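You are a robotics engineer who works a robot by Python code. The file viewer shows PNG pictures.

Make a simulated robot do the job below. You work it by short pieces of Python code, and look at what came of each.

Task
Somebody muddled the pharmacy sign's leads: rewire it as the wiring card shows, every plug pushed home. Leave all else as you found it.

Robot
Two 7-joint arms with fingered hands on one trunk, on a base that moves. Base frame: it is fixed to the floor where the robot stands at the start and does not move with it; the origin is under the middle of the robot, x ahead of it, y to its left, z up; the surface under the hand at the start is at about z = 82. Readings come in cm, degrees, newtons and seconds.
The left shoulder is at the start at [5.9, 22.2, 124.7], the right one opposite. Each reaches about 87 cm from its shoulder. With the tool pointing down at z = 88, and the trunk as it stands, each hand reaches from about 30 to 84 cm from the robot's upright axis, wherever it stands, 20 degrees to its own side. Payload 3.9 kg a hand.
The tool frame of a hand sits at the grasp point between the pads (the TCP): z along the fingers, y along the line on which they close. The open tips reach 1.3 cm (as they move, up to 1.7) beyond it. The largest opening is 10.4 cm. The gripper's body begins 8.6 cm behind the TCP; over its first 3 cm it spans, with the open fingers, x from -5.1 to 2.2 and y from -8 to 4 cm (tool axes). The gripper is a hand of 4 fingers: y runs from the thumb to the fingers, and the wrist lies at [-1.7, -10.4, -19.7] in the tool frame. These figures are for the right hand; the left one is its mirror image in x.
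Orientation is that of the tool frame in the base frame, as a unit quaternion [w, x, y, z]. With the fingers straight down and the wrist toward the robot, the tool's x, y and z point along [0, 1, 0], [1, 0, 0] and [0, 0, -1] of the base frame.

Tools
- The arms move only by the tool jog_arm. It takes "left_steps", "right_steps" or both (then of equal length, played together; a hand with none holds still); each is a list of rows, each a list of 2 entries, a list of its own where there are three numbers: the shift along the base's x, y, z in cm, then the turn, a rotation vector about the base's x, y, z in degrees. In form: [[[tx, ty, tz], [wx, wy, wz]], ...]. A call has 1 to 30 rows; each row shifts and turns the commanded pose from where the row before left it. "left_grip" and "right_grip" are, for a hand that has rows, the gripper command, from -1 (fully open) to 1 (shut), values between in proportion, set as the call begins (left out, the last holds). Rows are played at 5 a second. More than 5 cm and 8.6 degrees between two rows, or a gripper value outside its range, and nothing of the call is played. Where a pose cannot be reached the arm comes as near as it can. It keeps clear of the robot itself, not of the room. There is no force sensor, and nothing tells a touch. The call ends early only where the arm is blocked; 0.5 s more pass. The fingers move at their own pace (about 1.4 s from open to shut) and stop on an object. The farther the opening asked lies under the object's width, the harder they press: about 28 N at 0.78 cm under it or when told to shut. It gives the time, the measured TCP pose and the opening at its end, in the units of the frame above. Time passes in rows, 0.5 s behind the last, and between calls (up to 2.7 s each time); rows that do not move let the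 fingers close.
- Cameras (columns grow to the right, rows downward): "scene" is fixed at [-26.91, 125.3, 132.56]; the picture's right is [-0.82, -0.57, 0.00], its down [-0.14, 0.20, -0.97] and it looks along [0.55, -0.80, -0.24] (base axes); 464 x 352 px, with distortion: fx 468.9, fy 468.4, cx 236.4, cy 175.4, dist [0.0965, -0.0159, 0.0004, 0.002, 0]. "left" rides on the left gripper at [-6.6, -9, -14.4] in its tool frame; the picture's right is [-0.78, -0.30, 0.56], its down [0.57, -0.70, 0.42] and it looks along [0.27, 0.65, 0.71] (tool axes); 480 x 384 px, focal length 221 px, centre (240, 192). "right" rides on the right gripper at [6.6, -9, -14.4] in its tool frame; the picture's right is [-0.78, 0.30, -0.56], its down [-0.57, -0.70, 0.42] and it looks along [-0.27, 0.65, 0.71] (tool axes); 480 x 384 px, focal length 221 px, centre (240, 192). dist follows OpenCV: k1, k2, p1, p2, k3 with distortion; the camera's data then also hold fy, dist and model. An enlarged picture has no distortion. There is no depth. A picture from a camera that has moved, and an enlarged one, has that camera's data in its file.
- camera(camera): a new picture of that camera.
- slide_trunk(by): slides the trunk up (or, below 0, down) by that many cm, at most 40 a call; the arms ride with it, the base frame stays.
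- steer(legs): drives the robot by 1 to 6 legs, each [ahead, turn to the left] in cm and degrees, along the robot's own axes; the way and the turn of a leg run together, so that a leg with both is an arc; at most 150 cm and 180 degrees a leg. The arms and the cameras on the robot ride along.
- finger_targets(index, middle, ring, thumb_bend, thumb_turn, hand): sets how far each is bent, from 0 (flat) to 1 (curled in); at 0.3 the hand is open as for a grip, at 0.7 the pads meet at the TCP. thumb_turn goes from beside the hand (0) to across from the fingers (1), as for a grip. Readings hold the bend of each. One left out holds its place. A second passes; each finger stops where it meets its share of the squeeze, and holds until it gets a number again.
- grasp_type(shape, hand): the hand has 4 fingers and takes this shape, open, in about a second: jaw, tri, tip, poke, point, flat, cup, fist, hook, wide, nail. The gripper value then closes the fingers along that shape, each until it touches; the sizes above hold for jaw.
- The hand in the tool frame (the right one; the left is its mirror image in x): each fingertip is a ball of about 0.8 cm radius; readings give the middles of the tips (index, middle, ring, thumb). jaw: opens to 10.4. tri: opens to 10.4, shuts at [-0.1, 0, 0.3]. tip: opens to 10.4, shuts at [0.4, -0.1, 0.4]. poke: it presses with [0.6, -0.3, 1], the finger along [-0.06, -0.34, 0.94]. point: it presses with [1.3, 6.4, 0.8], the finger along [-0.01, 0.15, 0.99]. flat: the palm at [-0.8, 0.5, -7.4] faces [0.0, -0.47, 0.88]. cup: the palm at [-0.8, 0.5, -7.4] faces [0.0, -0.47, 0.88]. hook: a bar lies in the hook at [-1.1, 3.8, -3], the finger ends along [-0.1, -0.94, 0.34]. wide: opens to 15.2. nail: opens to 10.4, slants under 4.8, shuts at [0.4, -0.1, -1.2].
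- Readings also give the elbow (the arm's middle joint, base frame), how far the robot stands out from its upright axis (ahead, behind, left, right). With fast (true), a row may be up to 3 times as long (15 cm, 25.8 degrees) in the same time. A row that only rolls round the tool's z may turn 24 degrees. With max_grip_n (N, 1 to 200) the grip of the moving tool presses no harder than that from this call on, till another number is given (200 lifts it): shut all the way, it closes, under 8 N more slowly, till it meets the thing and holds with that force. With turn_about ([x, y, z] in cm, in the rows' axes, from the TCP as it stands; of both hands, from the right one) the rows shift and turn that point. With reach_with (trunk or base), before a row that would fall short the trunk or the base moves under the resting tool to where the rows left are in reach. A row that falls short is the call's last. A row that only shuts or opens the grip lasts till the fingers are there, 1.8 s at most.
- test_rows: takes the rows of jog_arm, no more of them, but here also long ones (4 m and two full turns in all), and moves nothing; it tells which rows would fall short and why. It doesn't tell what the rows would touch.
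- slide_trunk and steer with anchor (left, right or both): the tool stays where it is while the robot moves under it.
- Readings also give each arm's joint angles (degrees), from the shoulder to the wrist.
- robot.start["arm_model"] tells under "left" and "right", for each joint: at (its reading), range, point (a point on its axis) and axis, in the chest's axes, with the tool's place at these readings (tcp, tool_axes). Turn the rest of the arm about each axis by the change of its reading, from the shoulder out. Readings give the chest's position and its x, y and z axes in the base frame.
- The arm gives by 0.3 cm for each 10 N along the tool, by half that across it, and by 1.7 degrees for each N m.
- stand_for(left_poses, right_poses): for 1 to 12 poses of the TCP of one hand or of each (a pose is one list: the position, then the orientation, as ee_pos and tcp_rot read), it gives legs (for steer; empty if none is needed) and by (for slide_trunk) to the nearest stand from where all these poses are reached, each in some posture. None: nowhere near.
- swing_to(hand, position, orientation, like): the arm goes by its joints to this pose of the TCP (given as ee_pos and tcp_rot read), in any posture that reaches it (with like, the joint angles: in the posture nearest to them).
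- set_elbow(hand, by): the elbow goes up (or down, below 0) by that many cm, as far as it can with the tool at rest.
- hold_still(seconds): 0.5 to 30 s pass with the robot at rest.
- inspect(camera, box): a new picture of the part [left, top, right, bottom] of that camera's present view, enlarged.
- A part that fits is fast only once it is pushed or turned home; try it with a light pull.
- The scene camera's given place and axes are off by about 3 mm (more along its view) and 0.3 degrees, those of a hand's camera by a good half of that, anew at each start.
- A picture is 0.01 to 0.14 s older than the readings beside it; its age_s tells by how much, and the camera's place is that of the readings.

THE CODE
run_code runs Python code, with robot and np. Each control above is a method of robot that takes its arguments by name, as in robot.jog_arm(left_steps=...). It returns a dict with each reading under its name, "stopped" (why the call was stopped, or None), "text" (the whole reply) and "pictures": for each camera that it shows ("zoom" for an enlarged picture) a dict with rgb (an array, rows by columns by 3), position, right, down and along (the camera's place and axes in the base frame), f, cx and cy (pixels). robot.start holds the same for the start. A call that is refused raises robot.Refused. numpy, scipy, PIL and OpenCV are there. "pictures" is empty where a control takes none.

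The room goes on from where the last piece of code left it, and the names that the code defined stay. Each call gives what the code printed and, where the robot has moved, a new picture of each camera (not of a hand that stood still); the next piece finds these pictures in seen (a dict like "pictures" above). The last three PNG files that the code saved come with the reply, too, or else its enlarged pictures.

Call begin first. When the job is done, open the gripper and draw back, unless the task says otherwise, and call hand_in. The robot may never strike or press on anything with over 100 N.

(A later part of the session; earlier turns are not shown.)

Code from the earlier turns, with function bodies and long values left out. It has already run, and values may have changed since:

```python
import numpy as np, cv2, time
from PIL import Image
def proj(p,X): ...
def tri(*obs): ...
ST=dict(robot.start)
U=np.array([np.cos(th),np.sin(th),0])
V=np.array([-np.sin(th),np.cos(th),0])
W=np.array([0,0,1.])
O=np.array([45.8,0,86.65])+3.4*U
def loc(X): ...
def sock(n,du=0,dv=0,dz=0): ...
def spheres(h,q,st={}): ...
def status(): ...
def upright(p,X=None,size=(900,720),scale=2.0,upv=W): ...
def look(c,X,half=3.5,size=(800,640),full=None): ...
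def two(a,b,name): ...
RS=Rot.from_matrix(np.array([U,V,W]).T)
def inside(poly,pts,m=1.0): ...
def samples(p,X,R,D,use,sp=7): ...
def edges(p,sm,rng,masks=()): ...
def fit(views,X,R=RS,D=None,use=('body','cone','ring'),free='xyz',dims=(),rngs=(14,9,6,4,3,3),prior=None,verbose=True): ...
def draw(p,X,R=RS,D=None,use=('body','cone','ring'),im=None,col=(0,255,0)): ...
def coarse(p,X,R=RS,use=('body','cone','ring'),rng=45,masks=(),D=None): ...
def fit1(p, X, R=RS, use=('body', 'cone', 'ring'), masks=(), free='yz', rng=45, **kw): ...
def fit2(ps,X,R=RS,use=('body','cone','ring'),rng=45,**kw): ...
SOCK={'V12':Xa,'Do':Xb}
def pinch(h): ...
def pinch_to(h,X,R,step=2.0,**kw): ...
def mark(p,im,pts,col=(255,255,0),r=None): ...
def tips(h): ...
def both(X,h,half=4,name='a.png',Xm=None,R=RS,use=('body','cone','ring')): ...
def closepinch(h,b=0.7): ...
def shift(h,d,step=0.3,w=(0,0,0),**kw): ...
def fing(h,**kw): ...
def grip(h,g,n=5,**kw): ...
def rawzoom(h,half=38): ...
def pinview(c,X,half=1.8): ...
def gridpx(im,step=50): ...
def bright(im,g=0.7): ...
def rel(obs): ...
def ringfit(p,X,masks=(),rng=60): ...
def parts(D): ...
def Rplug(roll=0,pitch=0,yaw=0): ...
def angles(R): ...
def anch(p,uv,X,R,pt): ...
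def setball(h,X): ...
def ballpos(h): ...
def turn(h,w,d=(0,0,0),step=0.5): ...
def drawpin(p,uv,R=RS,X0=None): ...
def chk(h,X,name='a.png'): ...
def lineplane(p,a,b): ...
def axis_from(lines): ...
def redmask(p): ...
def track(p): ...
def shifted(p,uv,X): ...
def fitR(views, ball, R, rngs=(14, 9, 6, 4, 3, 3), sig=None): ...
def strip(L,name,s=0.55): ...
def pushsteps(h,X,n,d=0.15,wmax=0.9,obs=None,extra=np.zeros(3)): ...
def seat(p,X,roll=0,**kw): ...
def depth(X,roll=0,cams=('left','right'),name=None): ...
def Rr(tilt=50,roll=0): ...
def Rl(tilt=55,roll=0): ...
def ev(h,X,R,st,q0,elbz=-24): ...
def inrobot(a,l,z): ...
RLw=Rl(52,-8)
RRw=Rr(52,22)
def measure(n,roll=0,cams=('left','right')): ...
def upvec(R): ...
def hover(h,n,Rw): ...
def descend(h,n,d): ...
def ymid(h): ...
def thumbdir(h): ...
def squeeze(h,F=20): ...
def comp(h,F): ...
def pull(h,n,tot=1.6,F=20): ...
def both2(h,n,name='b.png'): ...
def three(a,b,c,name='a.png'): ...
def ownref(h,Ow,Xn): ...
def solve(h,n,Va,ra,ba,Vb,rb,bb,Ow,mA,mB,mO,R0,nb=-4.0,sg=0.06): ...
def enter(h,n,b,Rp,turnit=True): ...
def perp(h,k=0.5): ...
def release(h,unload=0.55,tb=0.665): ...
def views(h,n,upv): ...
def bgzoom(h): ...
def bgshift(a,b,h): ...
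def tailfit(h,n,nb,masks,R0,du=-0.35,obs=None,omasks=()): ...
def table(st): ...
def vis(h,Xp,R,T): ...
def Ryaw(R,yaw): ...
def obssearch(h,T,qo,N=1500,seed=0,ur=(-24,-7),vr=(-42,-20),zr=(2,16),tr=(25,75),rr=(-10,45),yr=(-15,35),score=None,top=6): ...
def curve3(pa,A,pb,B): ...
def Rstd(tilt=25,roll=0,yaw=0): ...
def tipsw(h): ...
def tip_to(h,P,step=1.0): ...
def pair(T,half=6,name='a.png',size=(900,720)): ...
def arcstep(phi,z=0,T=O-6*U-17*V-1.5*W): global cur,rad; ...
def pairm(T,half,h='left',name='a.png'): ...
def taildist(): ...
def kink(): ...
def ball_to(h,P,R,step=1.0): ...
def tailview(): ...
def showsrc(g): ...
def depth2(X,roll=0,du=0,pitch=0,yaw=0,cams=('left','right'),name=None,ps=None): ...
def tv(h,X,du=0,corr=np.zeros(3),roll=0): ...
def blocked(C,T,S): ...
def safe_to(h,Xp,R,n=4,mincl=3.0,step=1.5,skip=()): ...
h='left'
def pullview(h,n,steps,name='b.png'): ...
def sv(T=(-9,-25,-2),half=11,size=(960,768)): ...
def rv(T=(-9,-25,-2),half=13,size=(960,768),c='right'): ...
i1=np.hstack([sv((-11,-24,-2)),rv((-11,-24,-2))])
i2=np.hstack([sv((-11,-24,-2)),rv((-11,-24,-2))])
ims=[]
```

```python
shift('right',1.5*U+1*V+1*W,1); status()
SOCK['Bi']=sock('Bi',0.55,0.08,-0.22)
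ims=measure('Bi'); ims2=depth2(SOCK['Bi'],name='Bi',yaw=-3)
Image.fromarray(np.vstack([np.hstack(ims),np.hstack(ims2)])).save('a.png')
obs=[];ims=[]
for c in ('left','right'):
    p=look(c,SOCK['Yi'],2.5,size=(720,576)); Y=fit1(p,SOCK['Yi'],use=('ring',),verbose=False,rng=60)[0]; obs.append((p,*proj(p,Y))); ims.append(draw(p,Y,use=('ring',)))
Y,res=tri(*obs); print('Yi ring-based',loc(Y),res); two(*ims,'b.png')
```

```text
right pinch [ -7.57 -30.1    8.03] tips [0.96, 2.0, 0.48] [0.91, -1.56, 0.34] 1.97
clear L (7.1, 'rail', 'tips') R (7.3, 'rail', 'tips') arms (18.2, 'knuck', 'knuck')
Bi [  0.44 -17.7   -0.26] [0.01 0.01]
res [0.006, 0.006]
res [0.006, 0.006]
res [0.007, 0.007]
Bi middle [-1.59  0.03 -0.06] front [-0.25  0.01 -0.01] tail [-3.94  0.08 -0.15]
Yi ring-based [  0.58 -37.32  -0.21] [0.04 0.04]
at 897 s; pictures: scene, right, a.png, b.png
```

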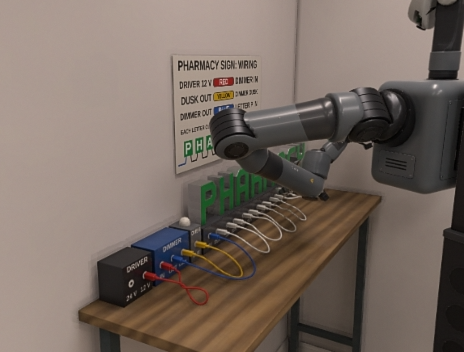

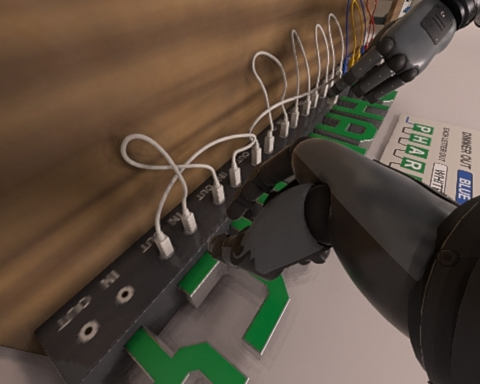

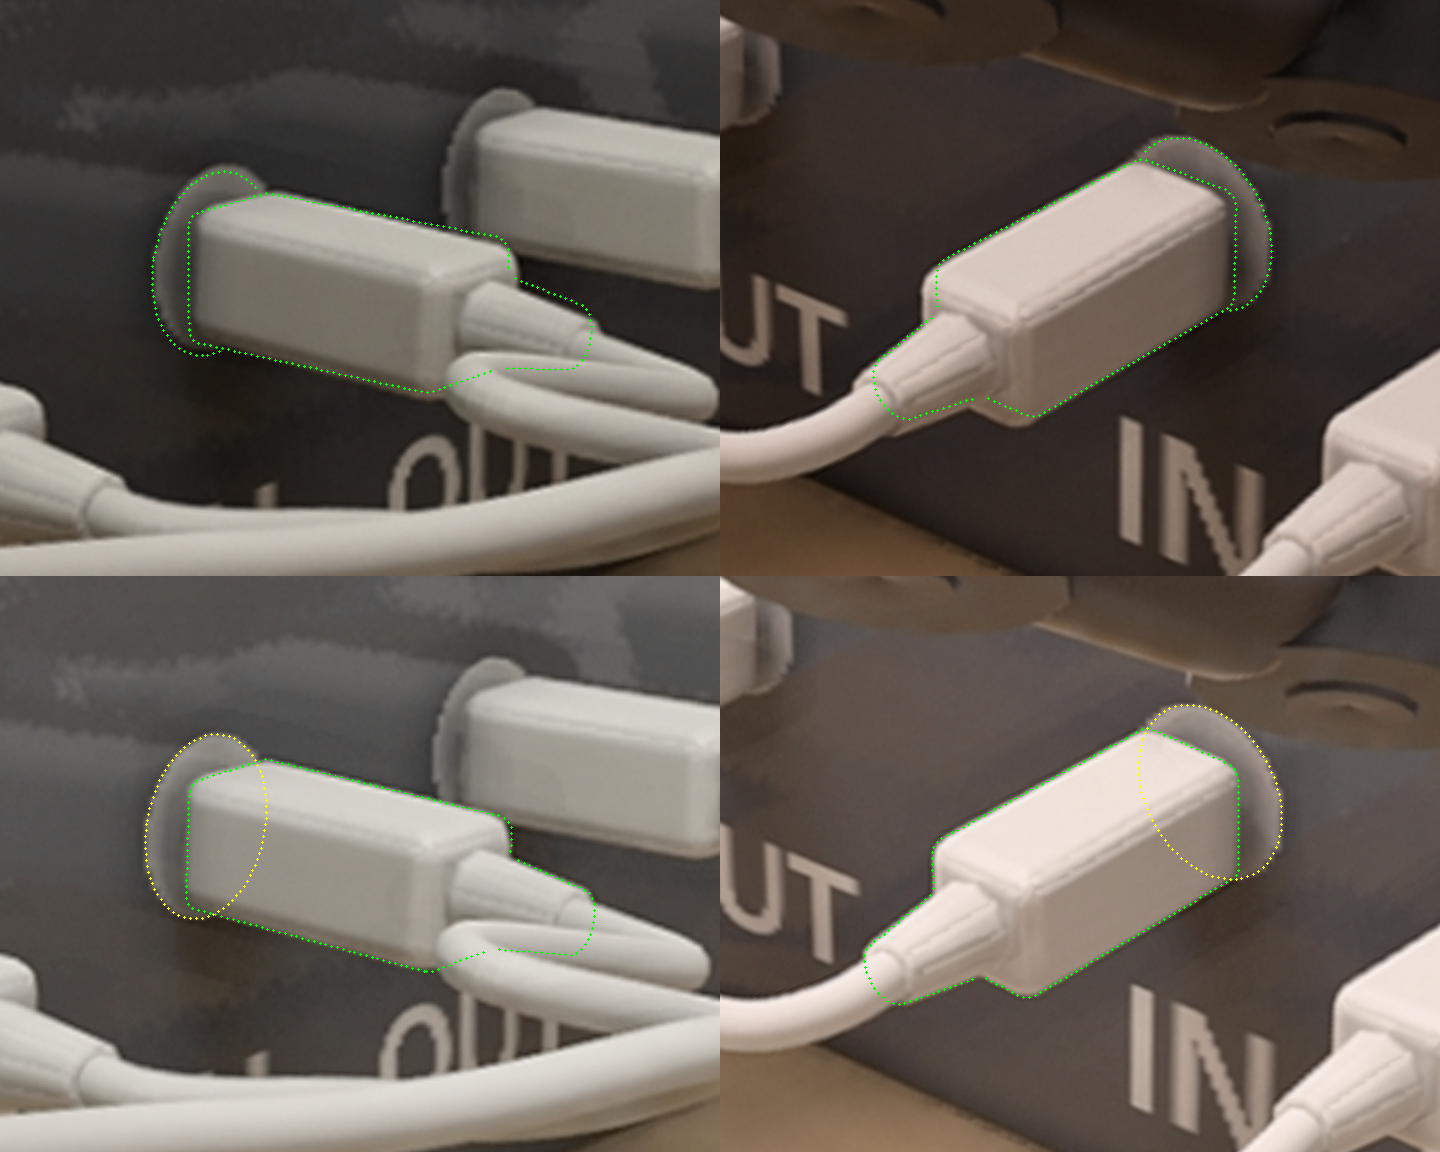

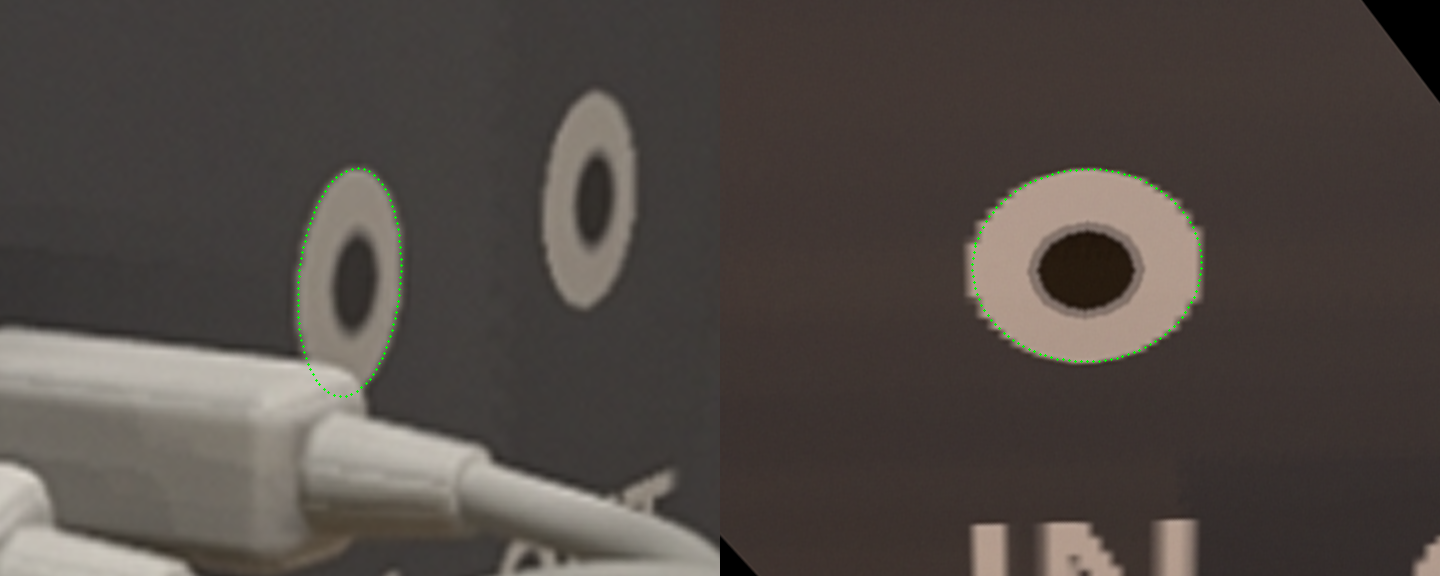

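```python
SOCK['Yi']=O+RS.apply([0.6,-37.3,-0.22])
h='right'; n='Bi'; X=SOCK[n]
safe_to('right',X-6*U+6*W-2*V,RRw,3,mincl=2)
d=hover(h,n,RRw); print(ST['right_joint angles'])
```

```text
1 [ -6.89 -26.62   7.17] (6.4, 'rail', 'tips') (14.6, 'knuck', 'knuck') [19.0, 33.0, -18.0, 118.0, 59.0, -72.0, -102.0] [-54. -31.  11.] None
2 [ -6.14 -23.03   6.51] (5.5, 'rail', 'tips') (11.1, 'knuck', 'knuck') [19.0, 31.0, -23.0, 119.0, 53.0, -71.0, -98.0] [-53. -29.  11.] None
3 [ -5.68 -19.87   5.89] (4.7, 'rail', 'tips') (7.7, 'knuck', 'knuck') [20.0, 28.0, -29.0, 119.0, 46.0, -71.0, -95.0] [-52. -28.  10.] None
{'index': 0.655, 'thumb_bend': 0.585, 'thumb_turn': 0.93} [0.66, 0.95, 0.97, 0.6, 0.94] [0.76, 1.43, 0.41] [0.88, -2.57, 0.29] 2.44 pinch [ -5.7  -19.91   5.88]
clear L (7.2, 'rail', 'tips') R (0.4, 'rail', 'tips') arms (6.3, 'curl', 'knuck')
fit loc [  0.44 -17.84  -0.16] rot [0. 0. 0.] n 116 med 0.93 {}
to go [ 0.47 -1.01 -2.46]
[24.0, 22.1, -34.5, 108.6, 41.0, -65.3, -94.8]
at 903 s; pictures: scene, right, a.png
```

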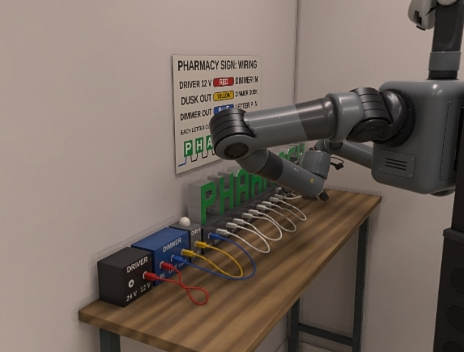

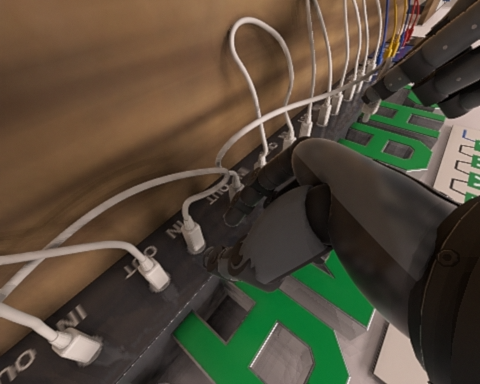

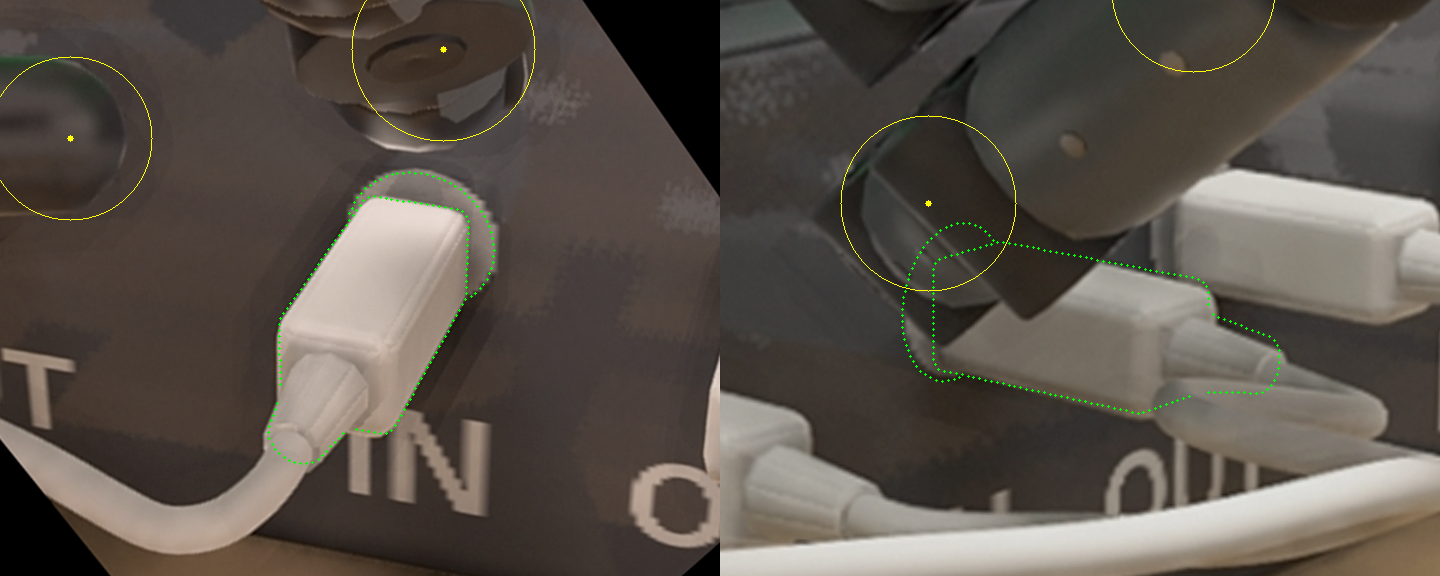

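```python
descend(h,n,d+0.10*W-0.11*V-0.1*U)
```

```text
right pinch [ -1.25 -17.13   1.65] tips [0.76, 1.43, 0.41] [0.88, -2.57, 0.29] 2.44
right pinch [ -1.13 -17.73  -0.23] tips [0.76, 1.43, 0.41] [0.88, -2.57, 0.29] 2.44
at 907 s; pictures: scene, right, a.png
```

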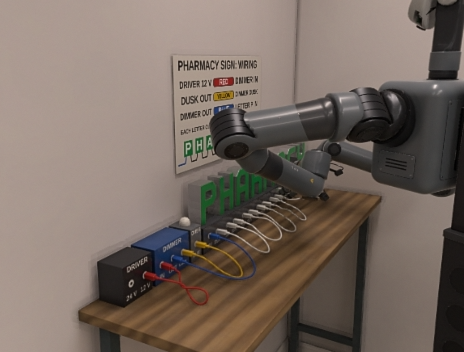

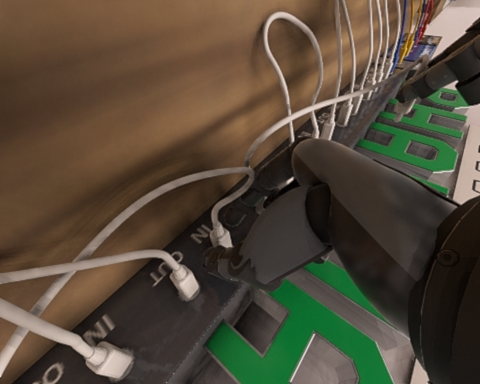

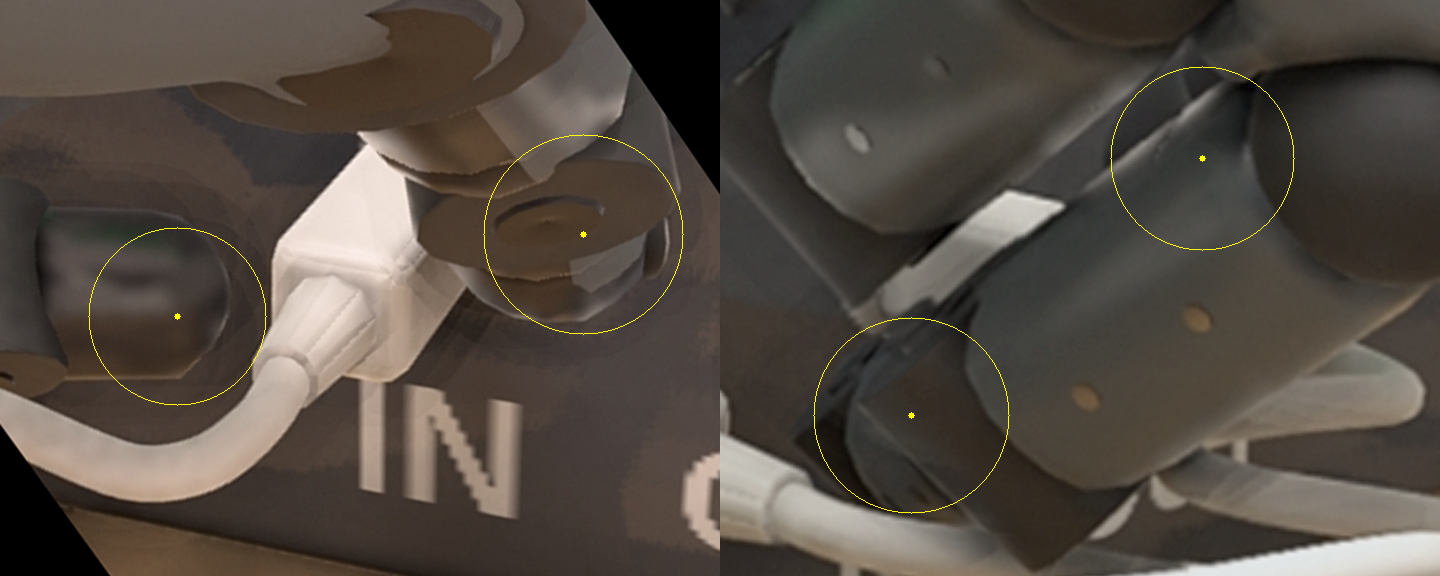

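```python
shift(h,-0.12*V+0.08*W,0.2)
squeeze(h,26)
shift('left',-2*V+4*W+1.5*U,1); status()
both2(h,n,'a.png');
```

```text
right pinch [ -1.3  -17.88   0.04] tips [0.76, 1.43, 0.41] [0.88, -2.57, 0.29] 2.44
{'index': 0.72, 'thumb_bend': 0.645} [0.71, 0.95, 0.97, 0.62, 0.96] [0.65, 0.52, 0.29] [0.78, -1.76, 0.33] 0.84 pinch [ -1.32 -17.89   0.01]
{'index': 0.85} [0.72, 0.95, 0.97, 0.68, 0.94] [0.71, 0.55, 0.12] [1.05, -1.83, 0.49] 0.92 pinch [ -1.23 -17.89  -0.04]
{'thumb_bend': 0.9} [0.69, 0.95, 0.97, 0.68, 0.97] [0.77, 1.13, 0.19] [0.65, -1.17, 0.23] 0.79 pinch [ -1.27 -18.12  -0.04]
left pinch [-6.38 -0.98  9.82] tips [-0.76, 1.05, 0.4] [-0.29, -1.08, 0.29] 0.8
clear L (6.8, 'letters', 'curl') R (-0.1, 'rail', 'curl') arms (8.2, 'tips', 'knuck')
at 916 s; pictures: scene, right, left, a.png
```

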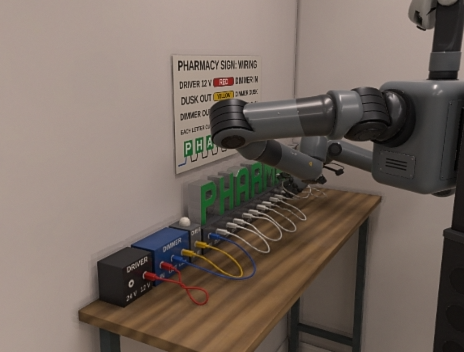

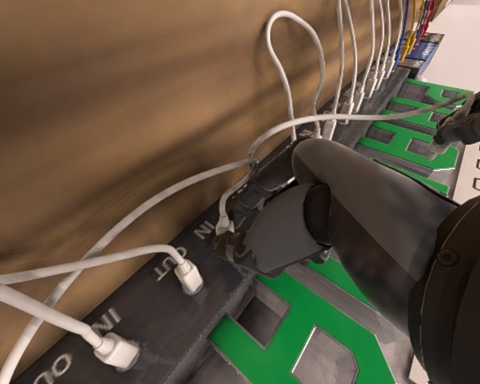

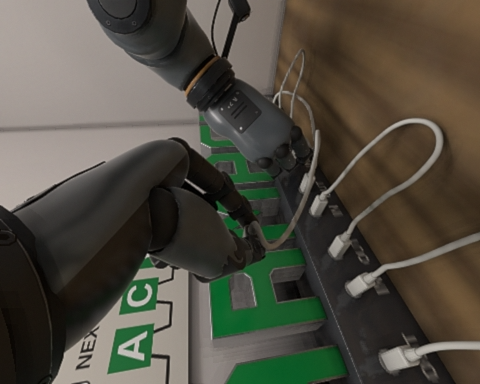

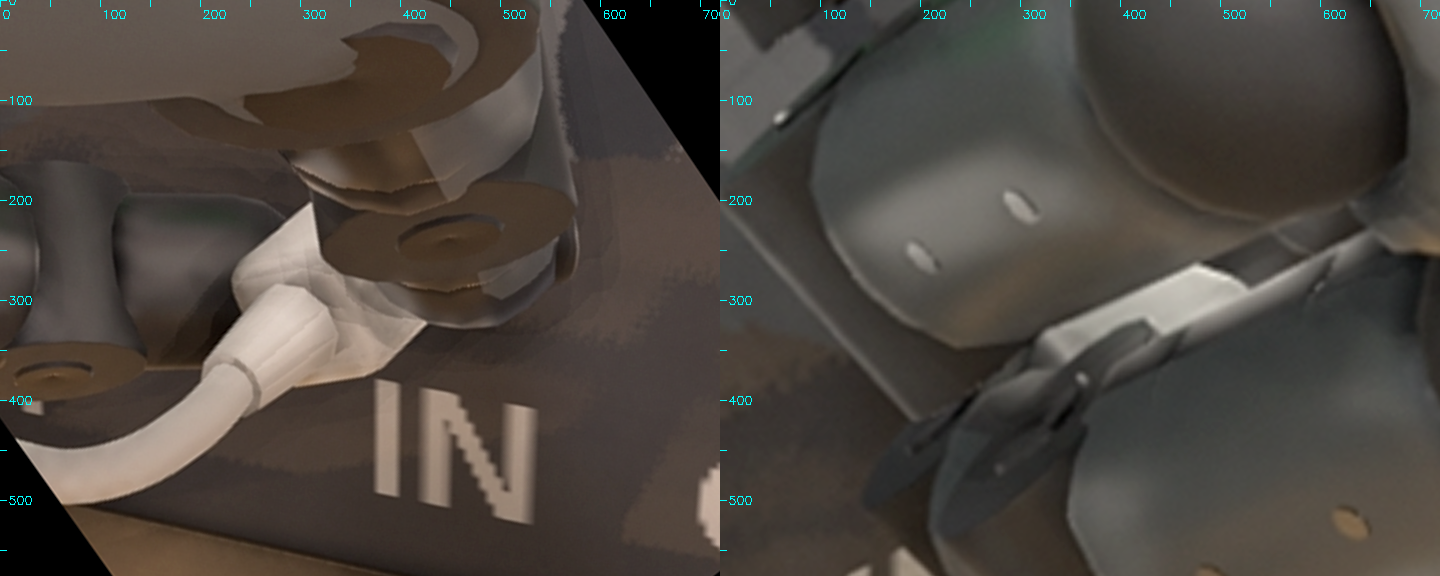

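```python
def ownview(h,n,steps,name='b.png'):
    X=SOCK[n]; rows=[]
    for dvec in steps:
        shift(h,dvec,0.15); rows.append(gridpx(bright(look(h,X-1.8*U,3,size=(720,576))['rgb'],0.8)))
    Image.fromarray(np.hstack(rows)).save(name)
ownview(h,n,[0.7*thumbdir(h),-0.45*(U+perp(h,0.5))])
```

```text
right pinch [ -1.23 -18.64   0.2 ] tips [0.79, 1.21, 0.27] [0.55, -1.05, 0.31] 0.78
right pinch [ -1.39 -18.71   0.22] tips [0.79, 1.21, 0.27] [0.5, -1.09, 0.31] 0.8
at 919 s; pictures: scene, right, b.png
```

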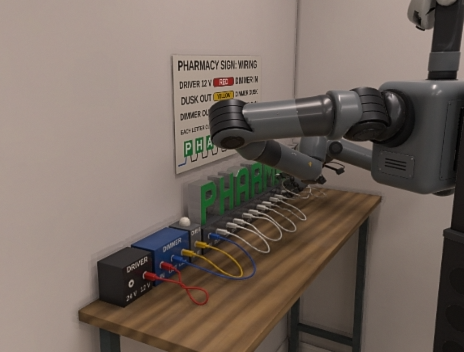

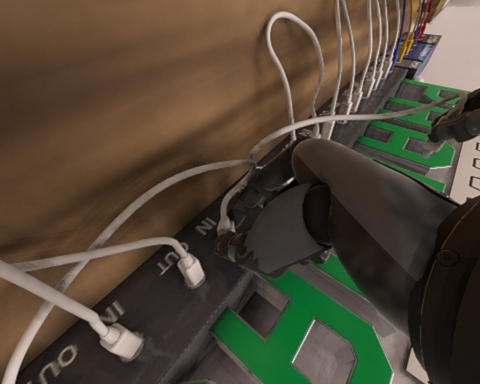

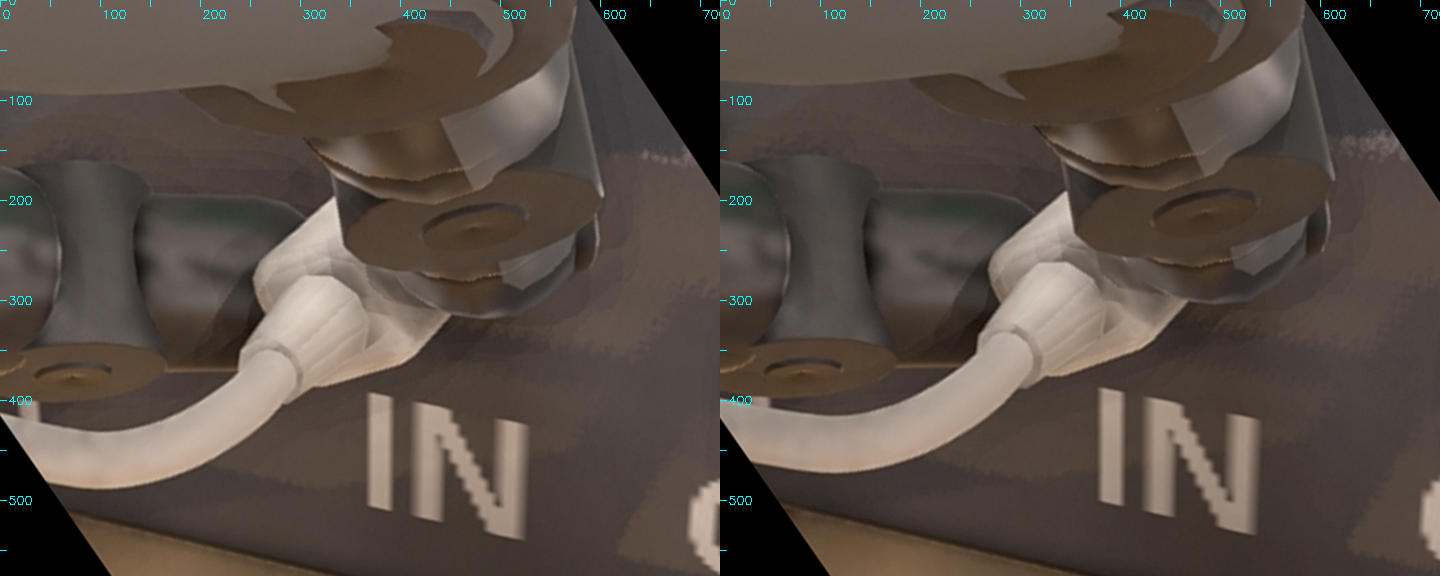

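```python
ownview(h,n,[-0.3*(U+perp(h,0.3))-0.12*W,-0.25*(U+perp(h,0.3))])
```

```text
right pinch [ -1.53 -18.61   0.23] tips [0.79, 1.21, 0.27] [0.39, -1.09, 0.26] 0.81
right pinch [ -2.19 -18.67   0.14] tips [0.79, 1.21, 0.27] [0.58, -1.01, 0.3] 0.8
at 921 s; pictures: scene, right, b.png
```

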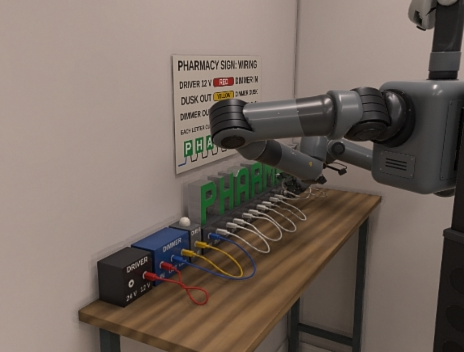

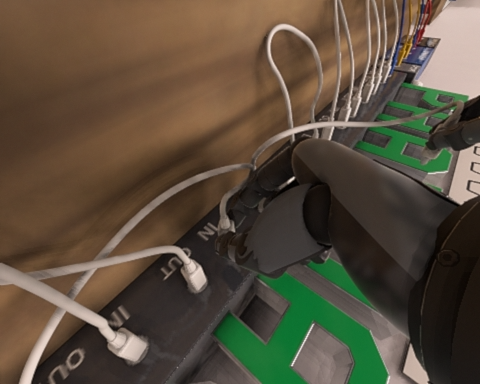

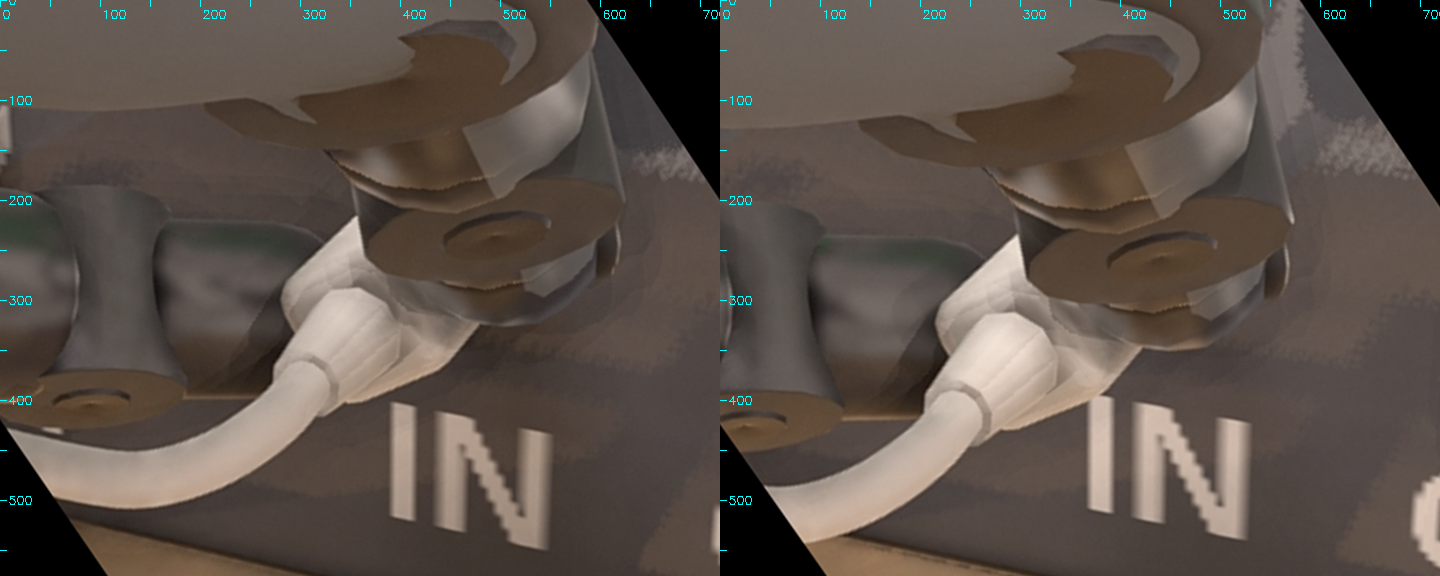

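```python
shift(h,-1.2*U,0.3)
setball(h,pinch(h)+2.45*U)
shift('left',2*V-1.5*U,1)
pinch_to(h,O+RS.apply([-9,-19.5,0.8]),RRw,step=0.7); status()
two(sv((-9,-22,-2),12),rv((-9,-22,-2),14,c='left'),'a.png')
```

```text
right pinch [ -3.39 -18.48   0.25] tips [0.79, 1.21, 0.27] [0.58, -1.01, 0.3] 0.8
ball in tool [-0.71 -0.59  2.3 ]
left pinch [-8.11  1.04  9.95] tips [-0.76, 1.05, 0.4] [-0.29, -1.08, 0.29] 0.75
clear L (8.7, 'letters', 'curl') R (4.5, 'table', 'tips') arms (10.4, 'knuck', 'knuck')
at 926 s; pictures: scene, right, left, a.png
```

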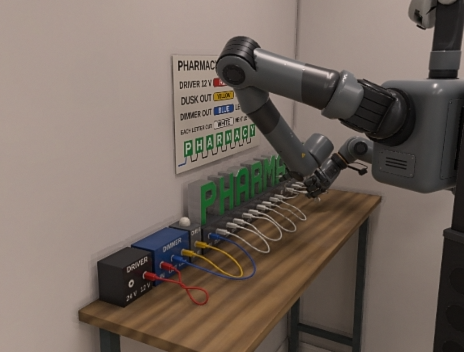

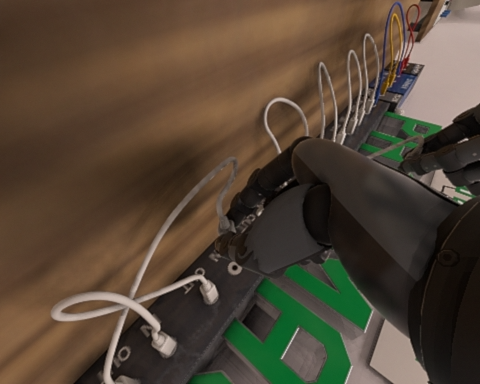

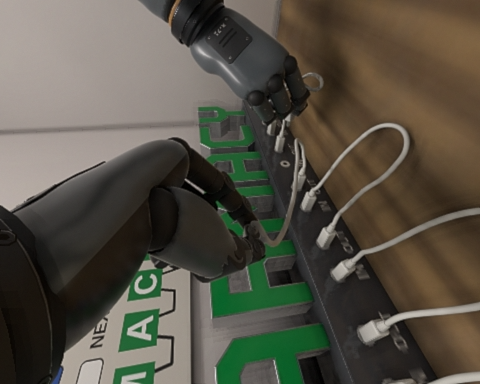

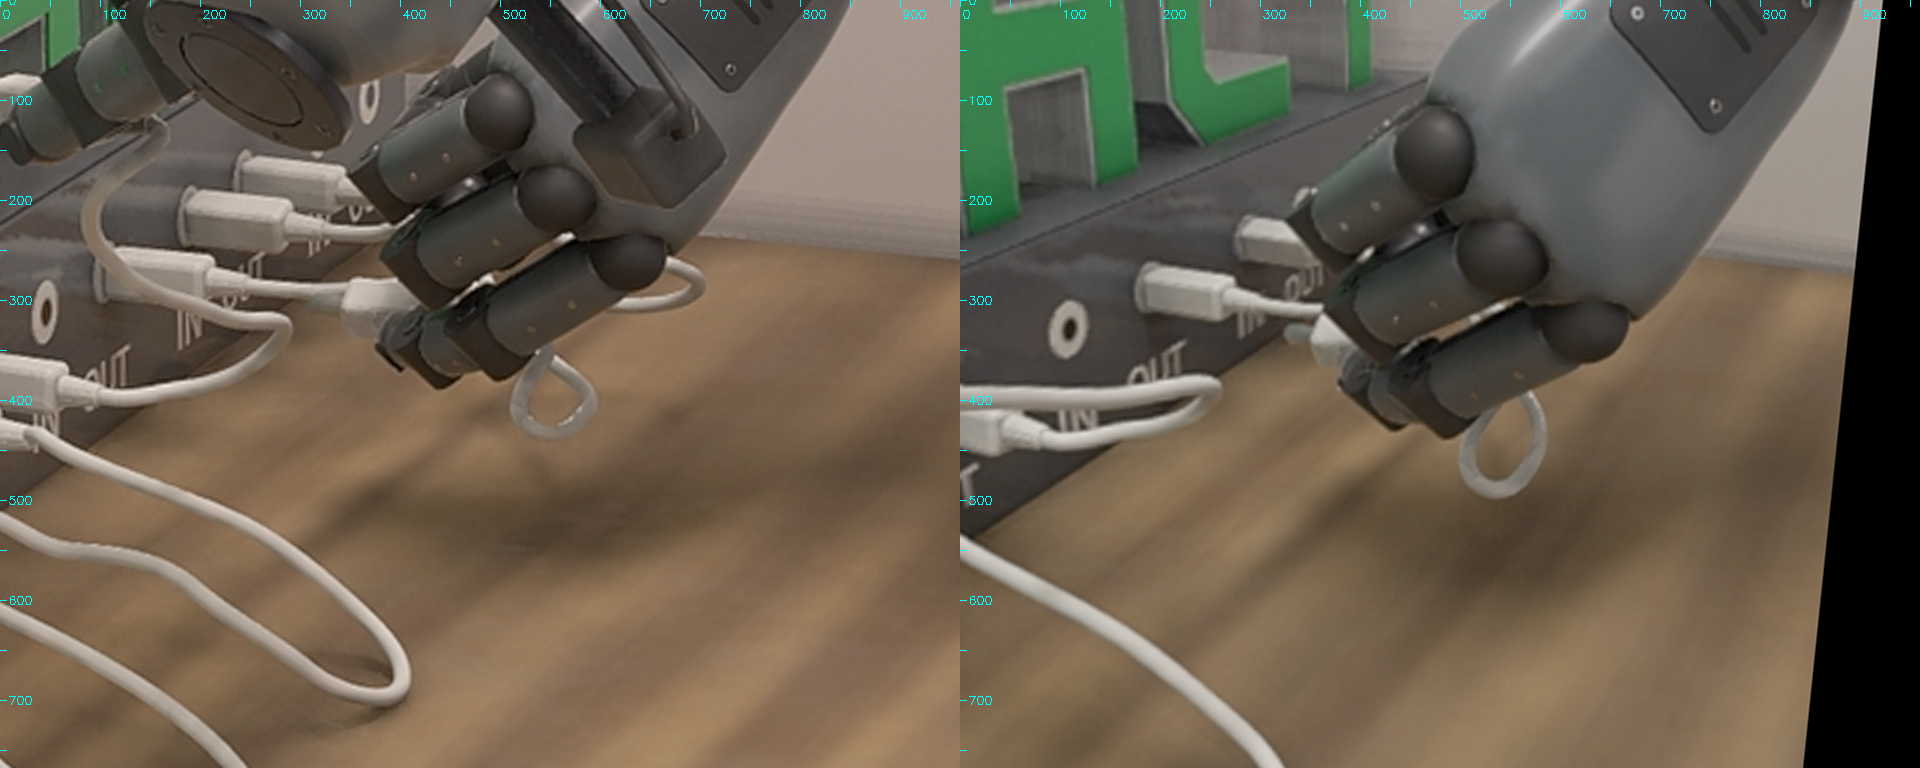

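```python
print(ST['left_joint angles'],loc(np.array(ST['left_elbow'])))
ims=[]
for P in ([-15,-20.5,0],[-20,-24,-0.5]):
    pinch_to(h,O+RS.apply(P),RRw,step=0.7); status()
    ims.append(np.hstack([sv((-11,-24,-2),12),rv((-10,-25,-2),12,c='right')]))
Image.fromarray(np.vstack([i[100:650] for i in ims])).save('a.png'); print(ST['right_joint angles'])
```

```text
[106.5, 71.5, -145.7, 143.7, -26.8, -62.4, 75.7] [-11.5   36.72  45.14]
clear L (8.6, 'letters', 'curl') R (3.7, 'table', 'tips') arms (13.0, 'knuck', 'knuck')
clear L (8.7, 'letters', 'curl') R (3.2, 'table', 'tips') arms (17.7, 'knuck', 'knuck')
[-9.8, 42.2, -18.6, 136.1, 52.4, -61.1, -106.7]
at 933 s; pictures: scene, right, a.png
```

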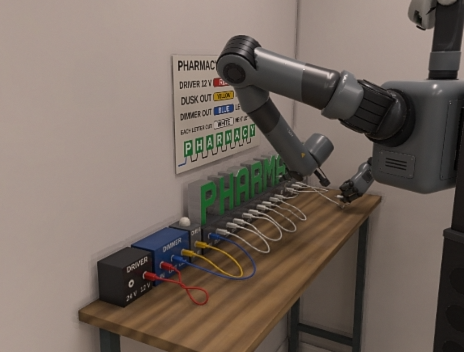

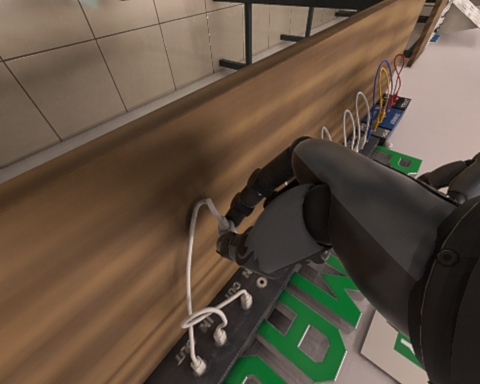

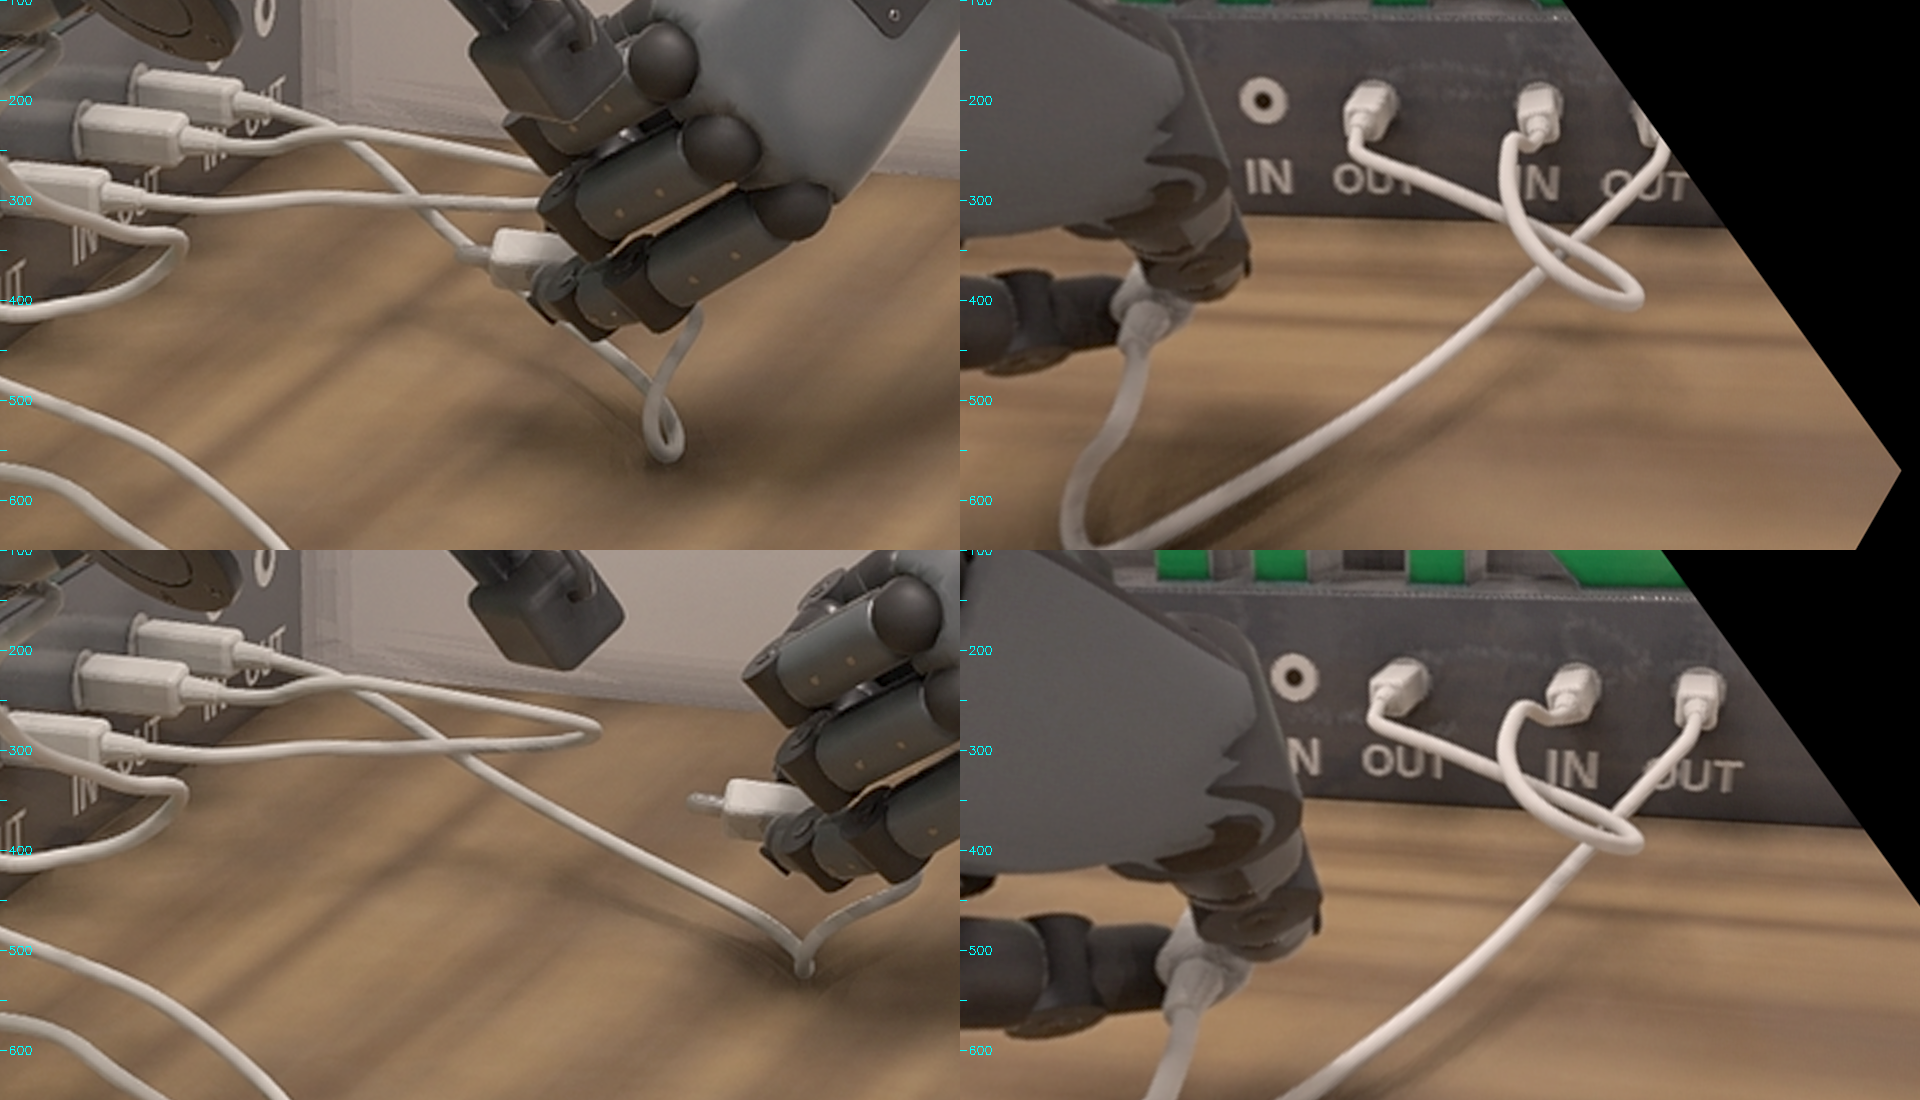

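```python
RRy=Rr(52,31)
ims=[]
safe_to('right',O+RS.apply([-21,-30,-0.5]),Rr(52,27),2,mincl=2.5,step=0.8)
ims.append(np.hstack([sv((-11,-30,-2),12),rv((-10,-31,-2),12,c='left')]))
safe_to('right',O+RS.apply([-19.5,-36,-0.5]),RRy,3,mincl=2.5,step=0.8)
ims.append(np.hstack([sv((-11,-30,-2),12),rv((-10,-31,-2),12,c='left')]))
Image.fromarray(np.vstack([i[100:650] for i in ims])).save('a.png')
```

```text
1 [-20.64 -27.06  -0.35] (3.2, 'table', 'tips') (20.2, 'knuck', 'knuck') [-11.0, 45.0, -15.0, 135.0, 55.0, -60.0, -110.0] [-69. -29.  12.] None
2 [-20.95 -29.99  -0.8 ] (2.9, 'table', 'tips') (22.7, 'knuck', 'knuck') [-11.0, 47.0, -13.0, 133.0, 57.0, -59.0, -113.0] [-70. -30.  13.] None
1 [-20.18 -31.97  -0.54] (3.2, 'table', 'tips') (24.2, 'knuck', 'knuck') [-9.0, 47.0, -11.0, 130.0, 60.0, -60.0, -115.0] [-69. -30.  13.] None
2 [-20.17 -33.83  -0.63] (3.1, 'table', 'tips') (25.7, 'knuck', 'knuck') [-8.0, 48.0, -10.0, 128.0, 60.0, -60.0, -117.0] [-69. -30.  14.] None
3 [-19.36 -36.04  -0.36] (3.2, 'table', 'tips') (27.3, 'knuck', 'knuck') [-6.0, 50.0, -10.0, 125.0, 63.0, -60.0, -120.0] [-69. -31.  14.] None
at 939 s; pictures: scene, right, a.png
```

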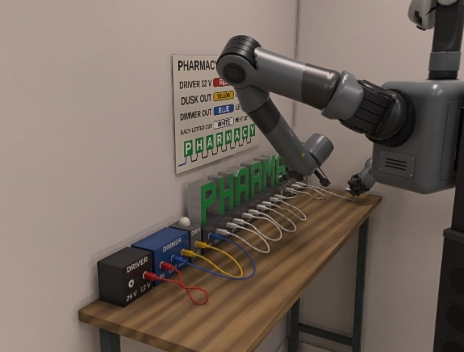

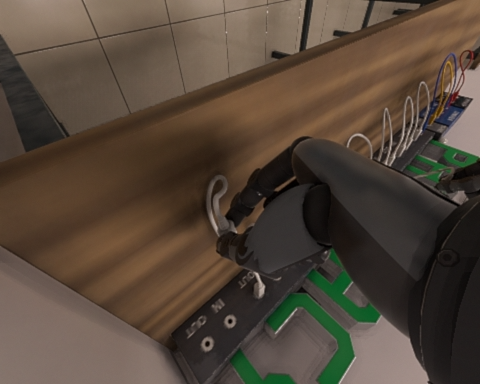

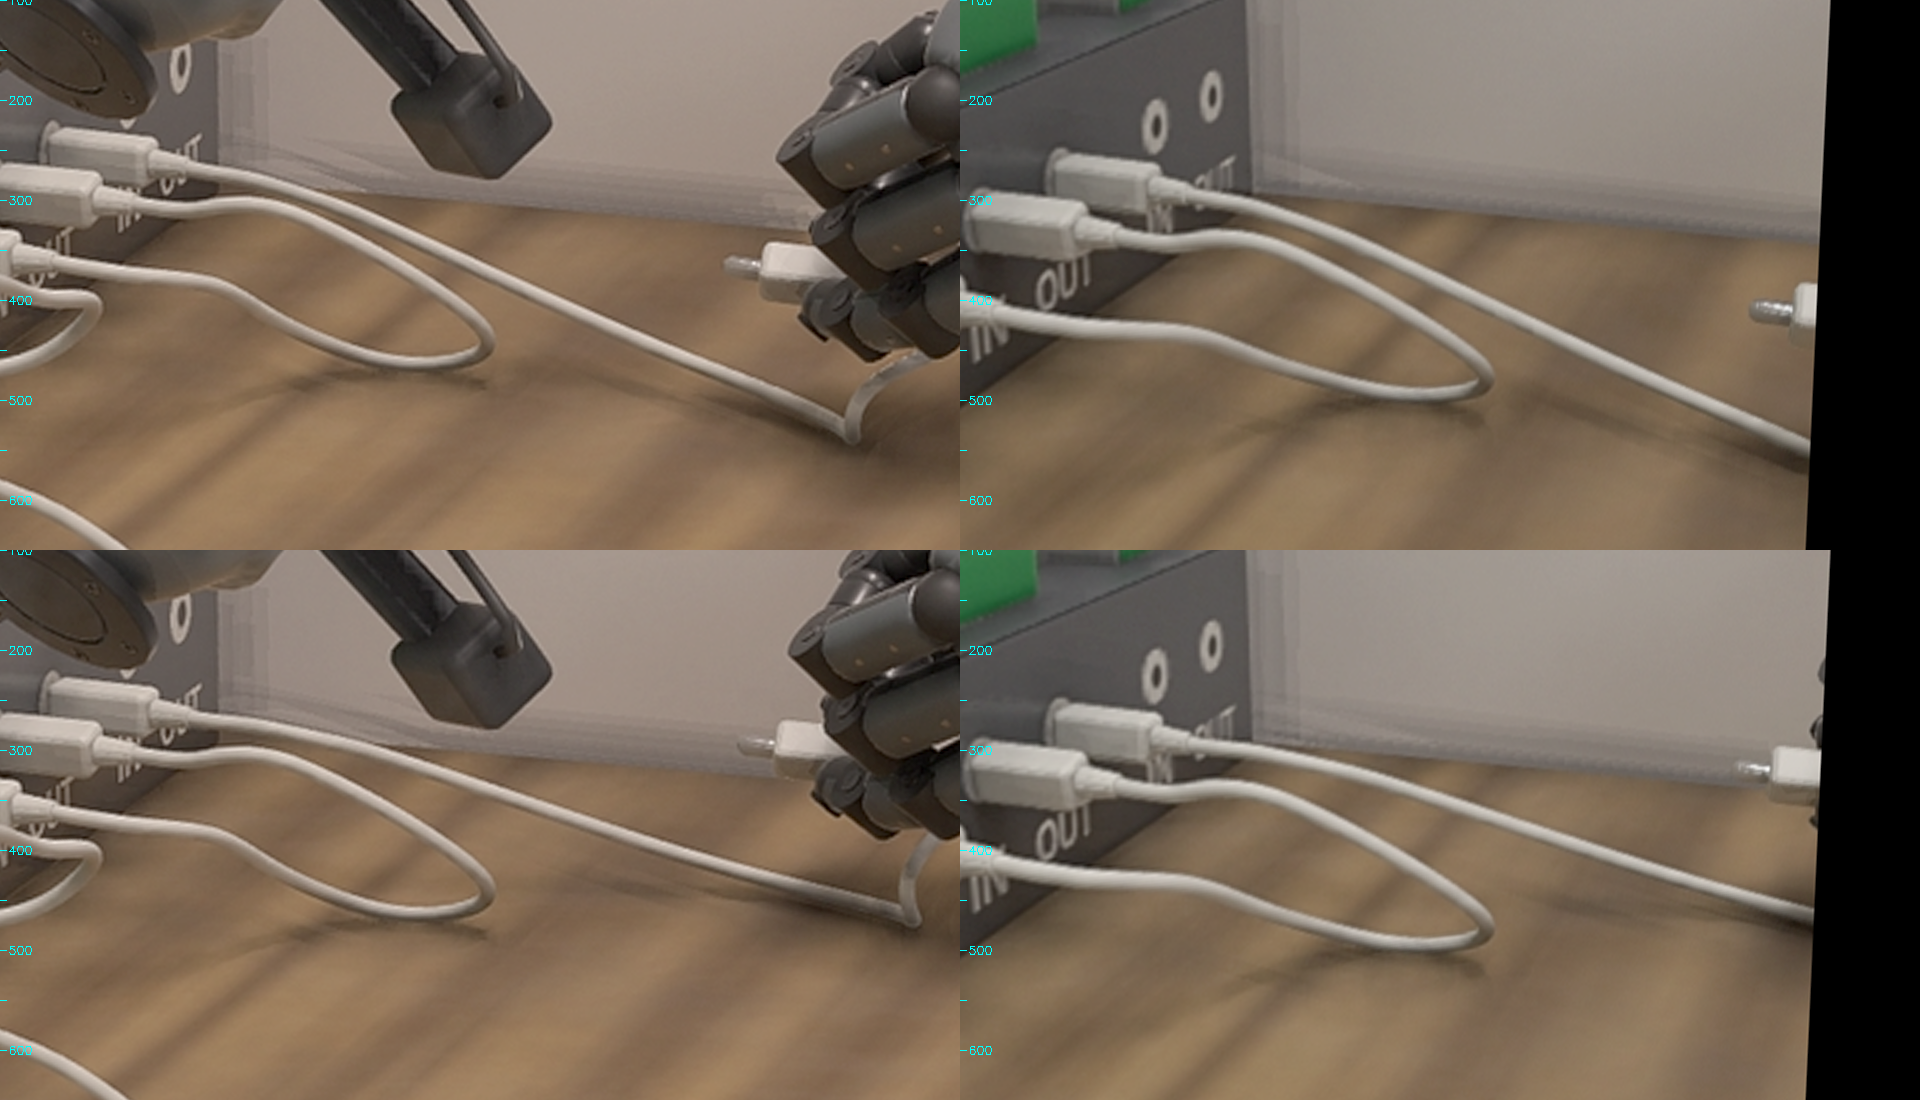

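```python
n='Yi'; X=SOCK[n]
def side(h='right'):
    Sx,nm=spheres(h,ST[h+'_joint angles'],{}); s=((Sx[:,:3]-O)@V+49.3-Sx[:,3]); i=s.argmin(); return round(float(s[i]),1),nm[i]
print(side())
safe_to('right',O+RS.apply([-13,-36.8,0.8]),RRy,2,mincl=2.5,step=0.8,skip=('tips',)); print(side())
safe_to('right',O+RS.apply([-6.5,-37.4,0.8]),RRy,2,mincl=2.5,step=0.8,skip=('tips',)); print(side())
two(sv((-7,-33,0),12),rv((-7,-34,2),14,c='left'),'a.png')
```

```text
(5.2, 'cam')
1 [-16.39 -36.5    0.2 ] (4.9, 'side', 'cam') (26.5, 'knuck', 'knuck') [1.0, 48.0, -13.0, 121.0, 62.0, -61.0, -118.0] [-65. -32.  14.] None
2 [-12.96 -36.8    0.8 ] (4.5, 'side', 'cam') (26.0, 'knuck', 'knuck') [8.0, 47.0, -16.0, 116.0, 62.0, -62.0, -117.0] [-62. -33.  13.] None
(4.5, 'cam')
1 [ -9.8  -37.18   0.8 ] (4.3, 'side', 'cam') (26.0, 'knuck', 'knuck') [14.0, 44.0, -18.0, 110.0, 61.0, -63.0, -117.0] [-58. -33.  13.] None
2 [ -6.28 -37.45   0.64] (3.8, 'side', 'cam') (26.4, 'knuck', 'knuck') [20.0, 41.0, -21.0, 103.0, 61.0, -63.0, -118.0] [-55. -33.  13.] None
(3.8, 'cam')
at 944 s; pictures: scene, right, a.png
```

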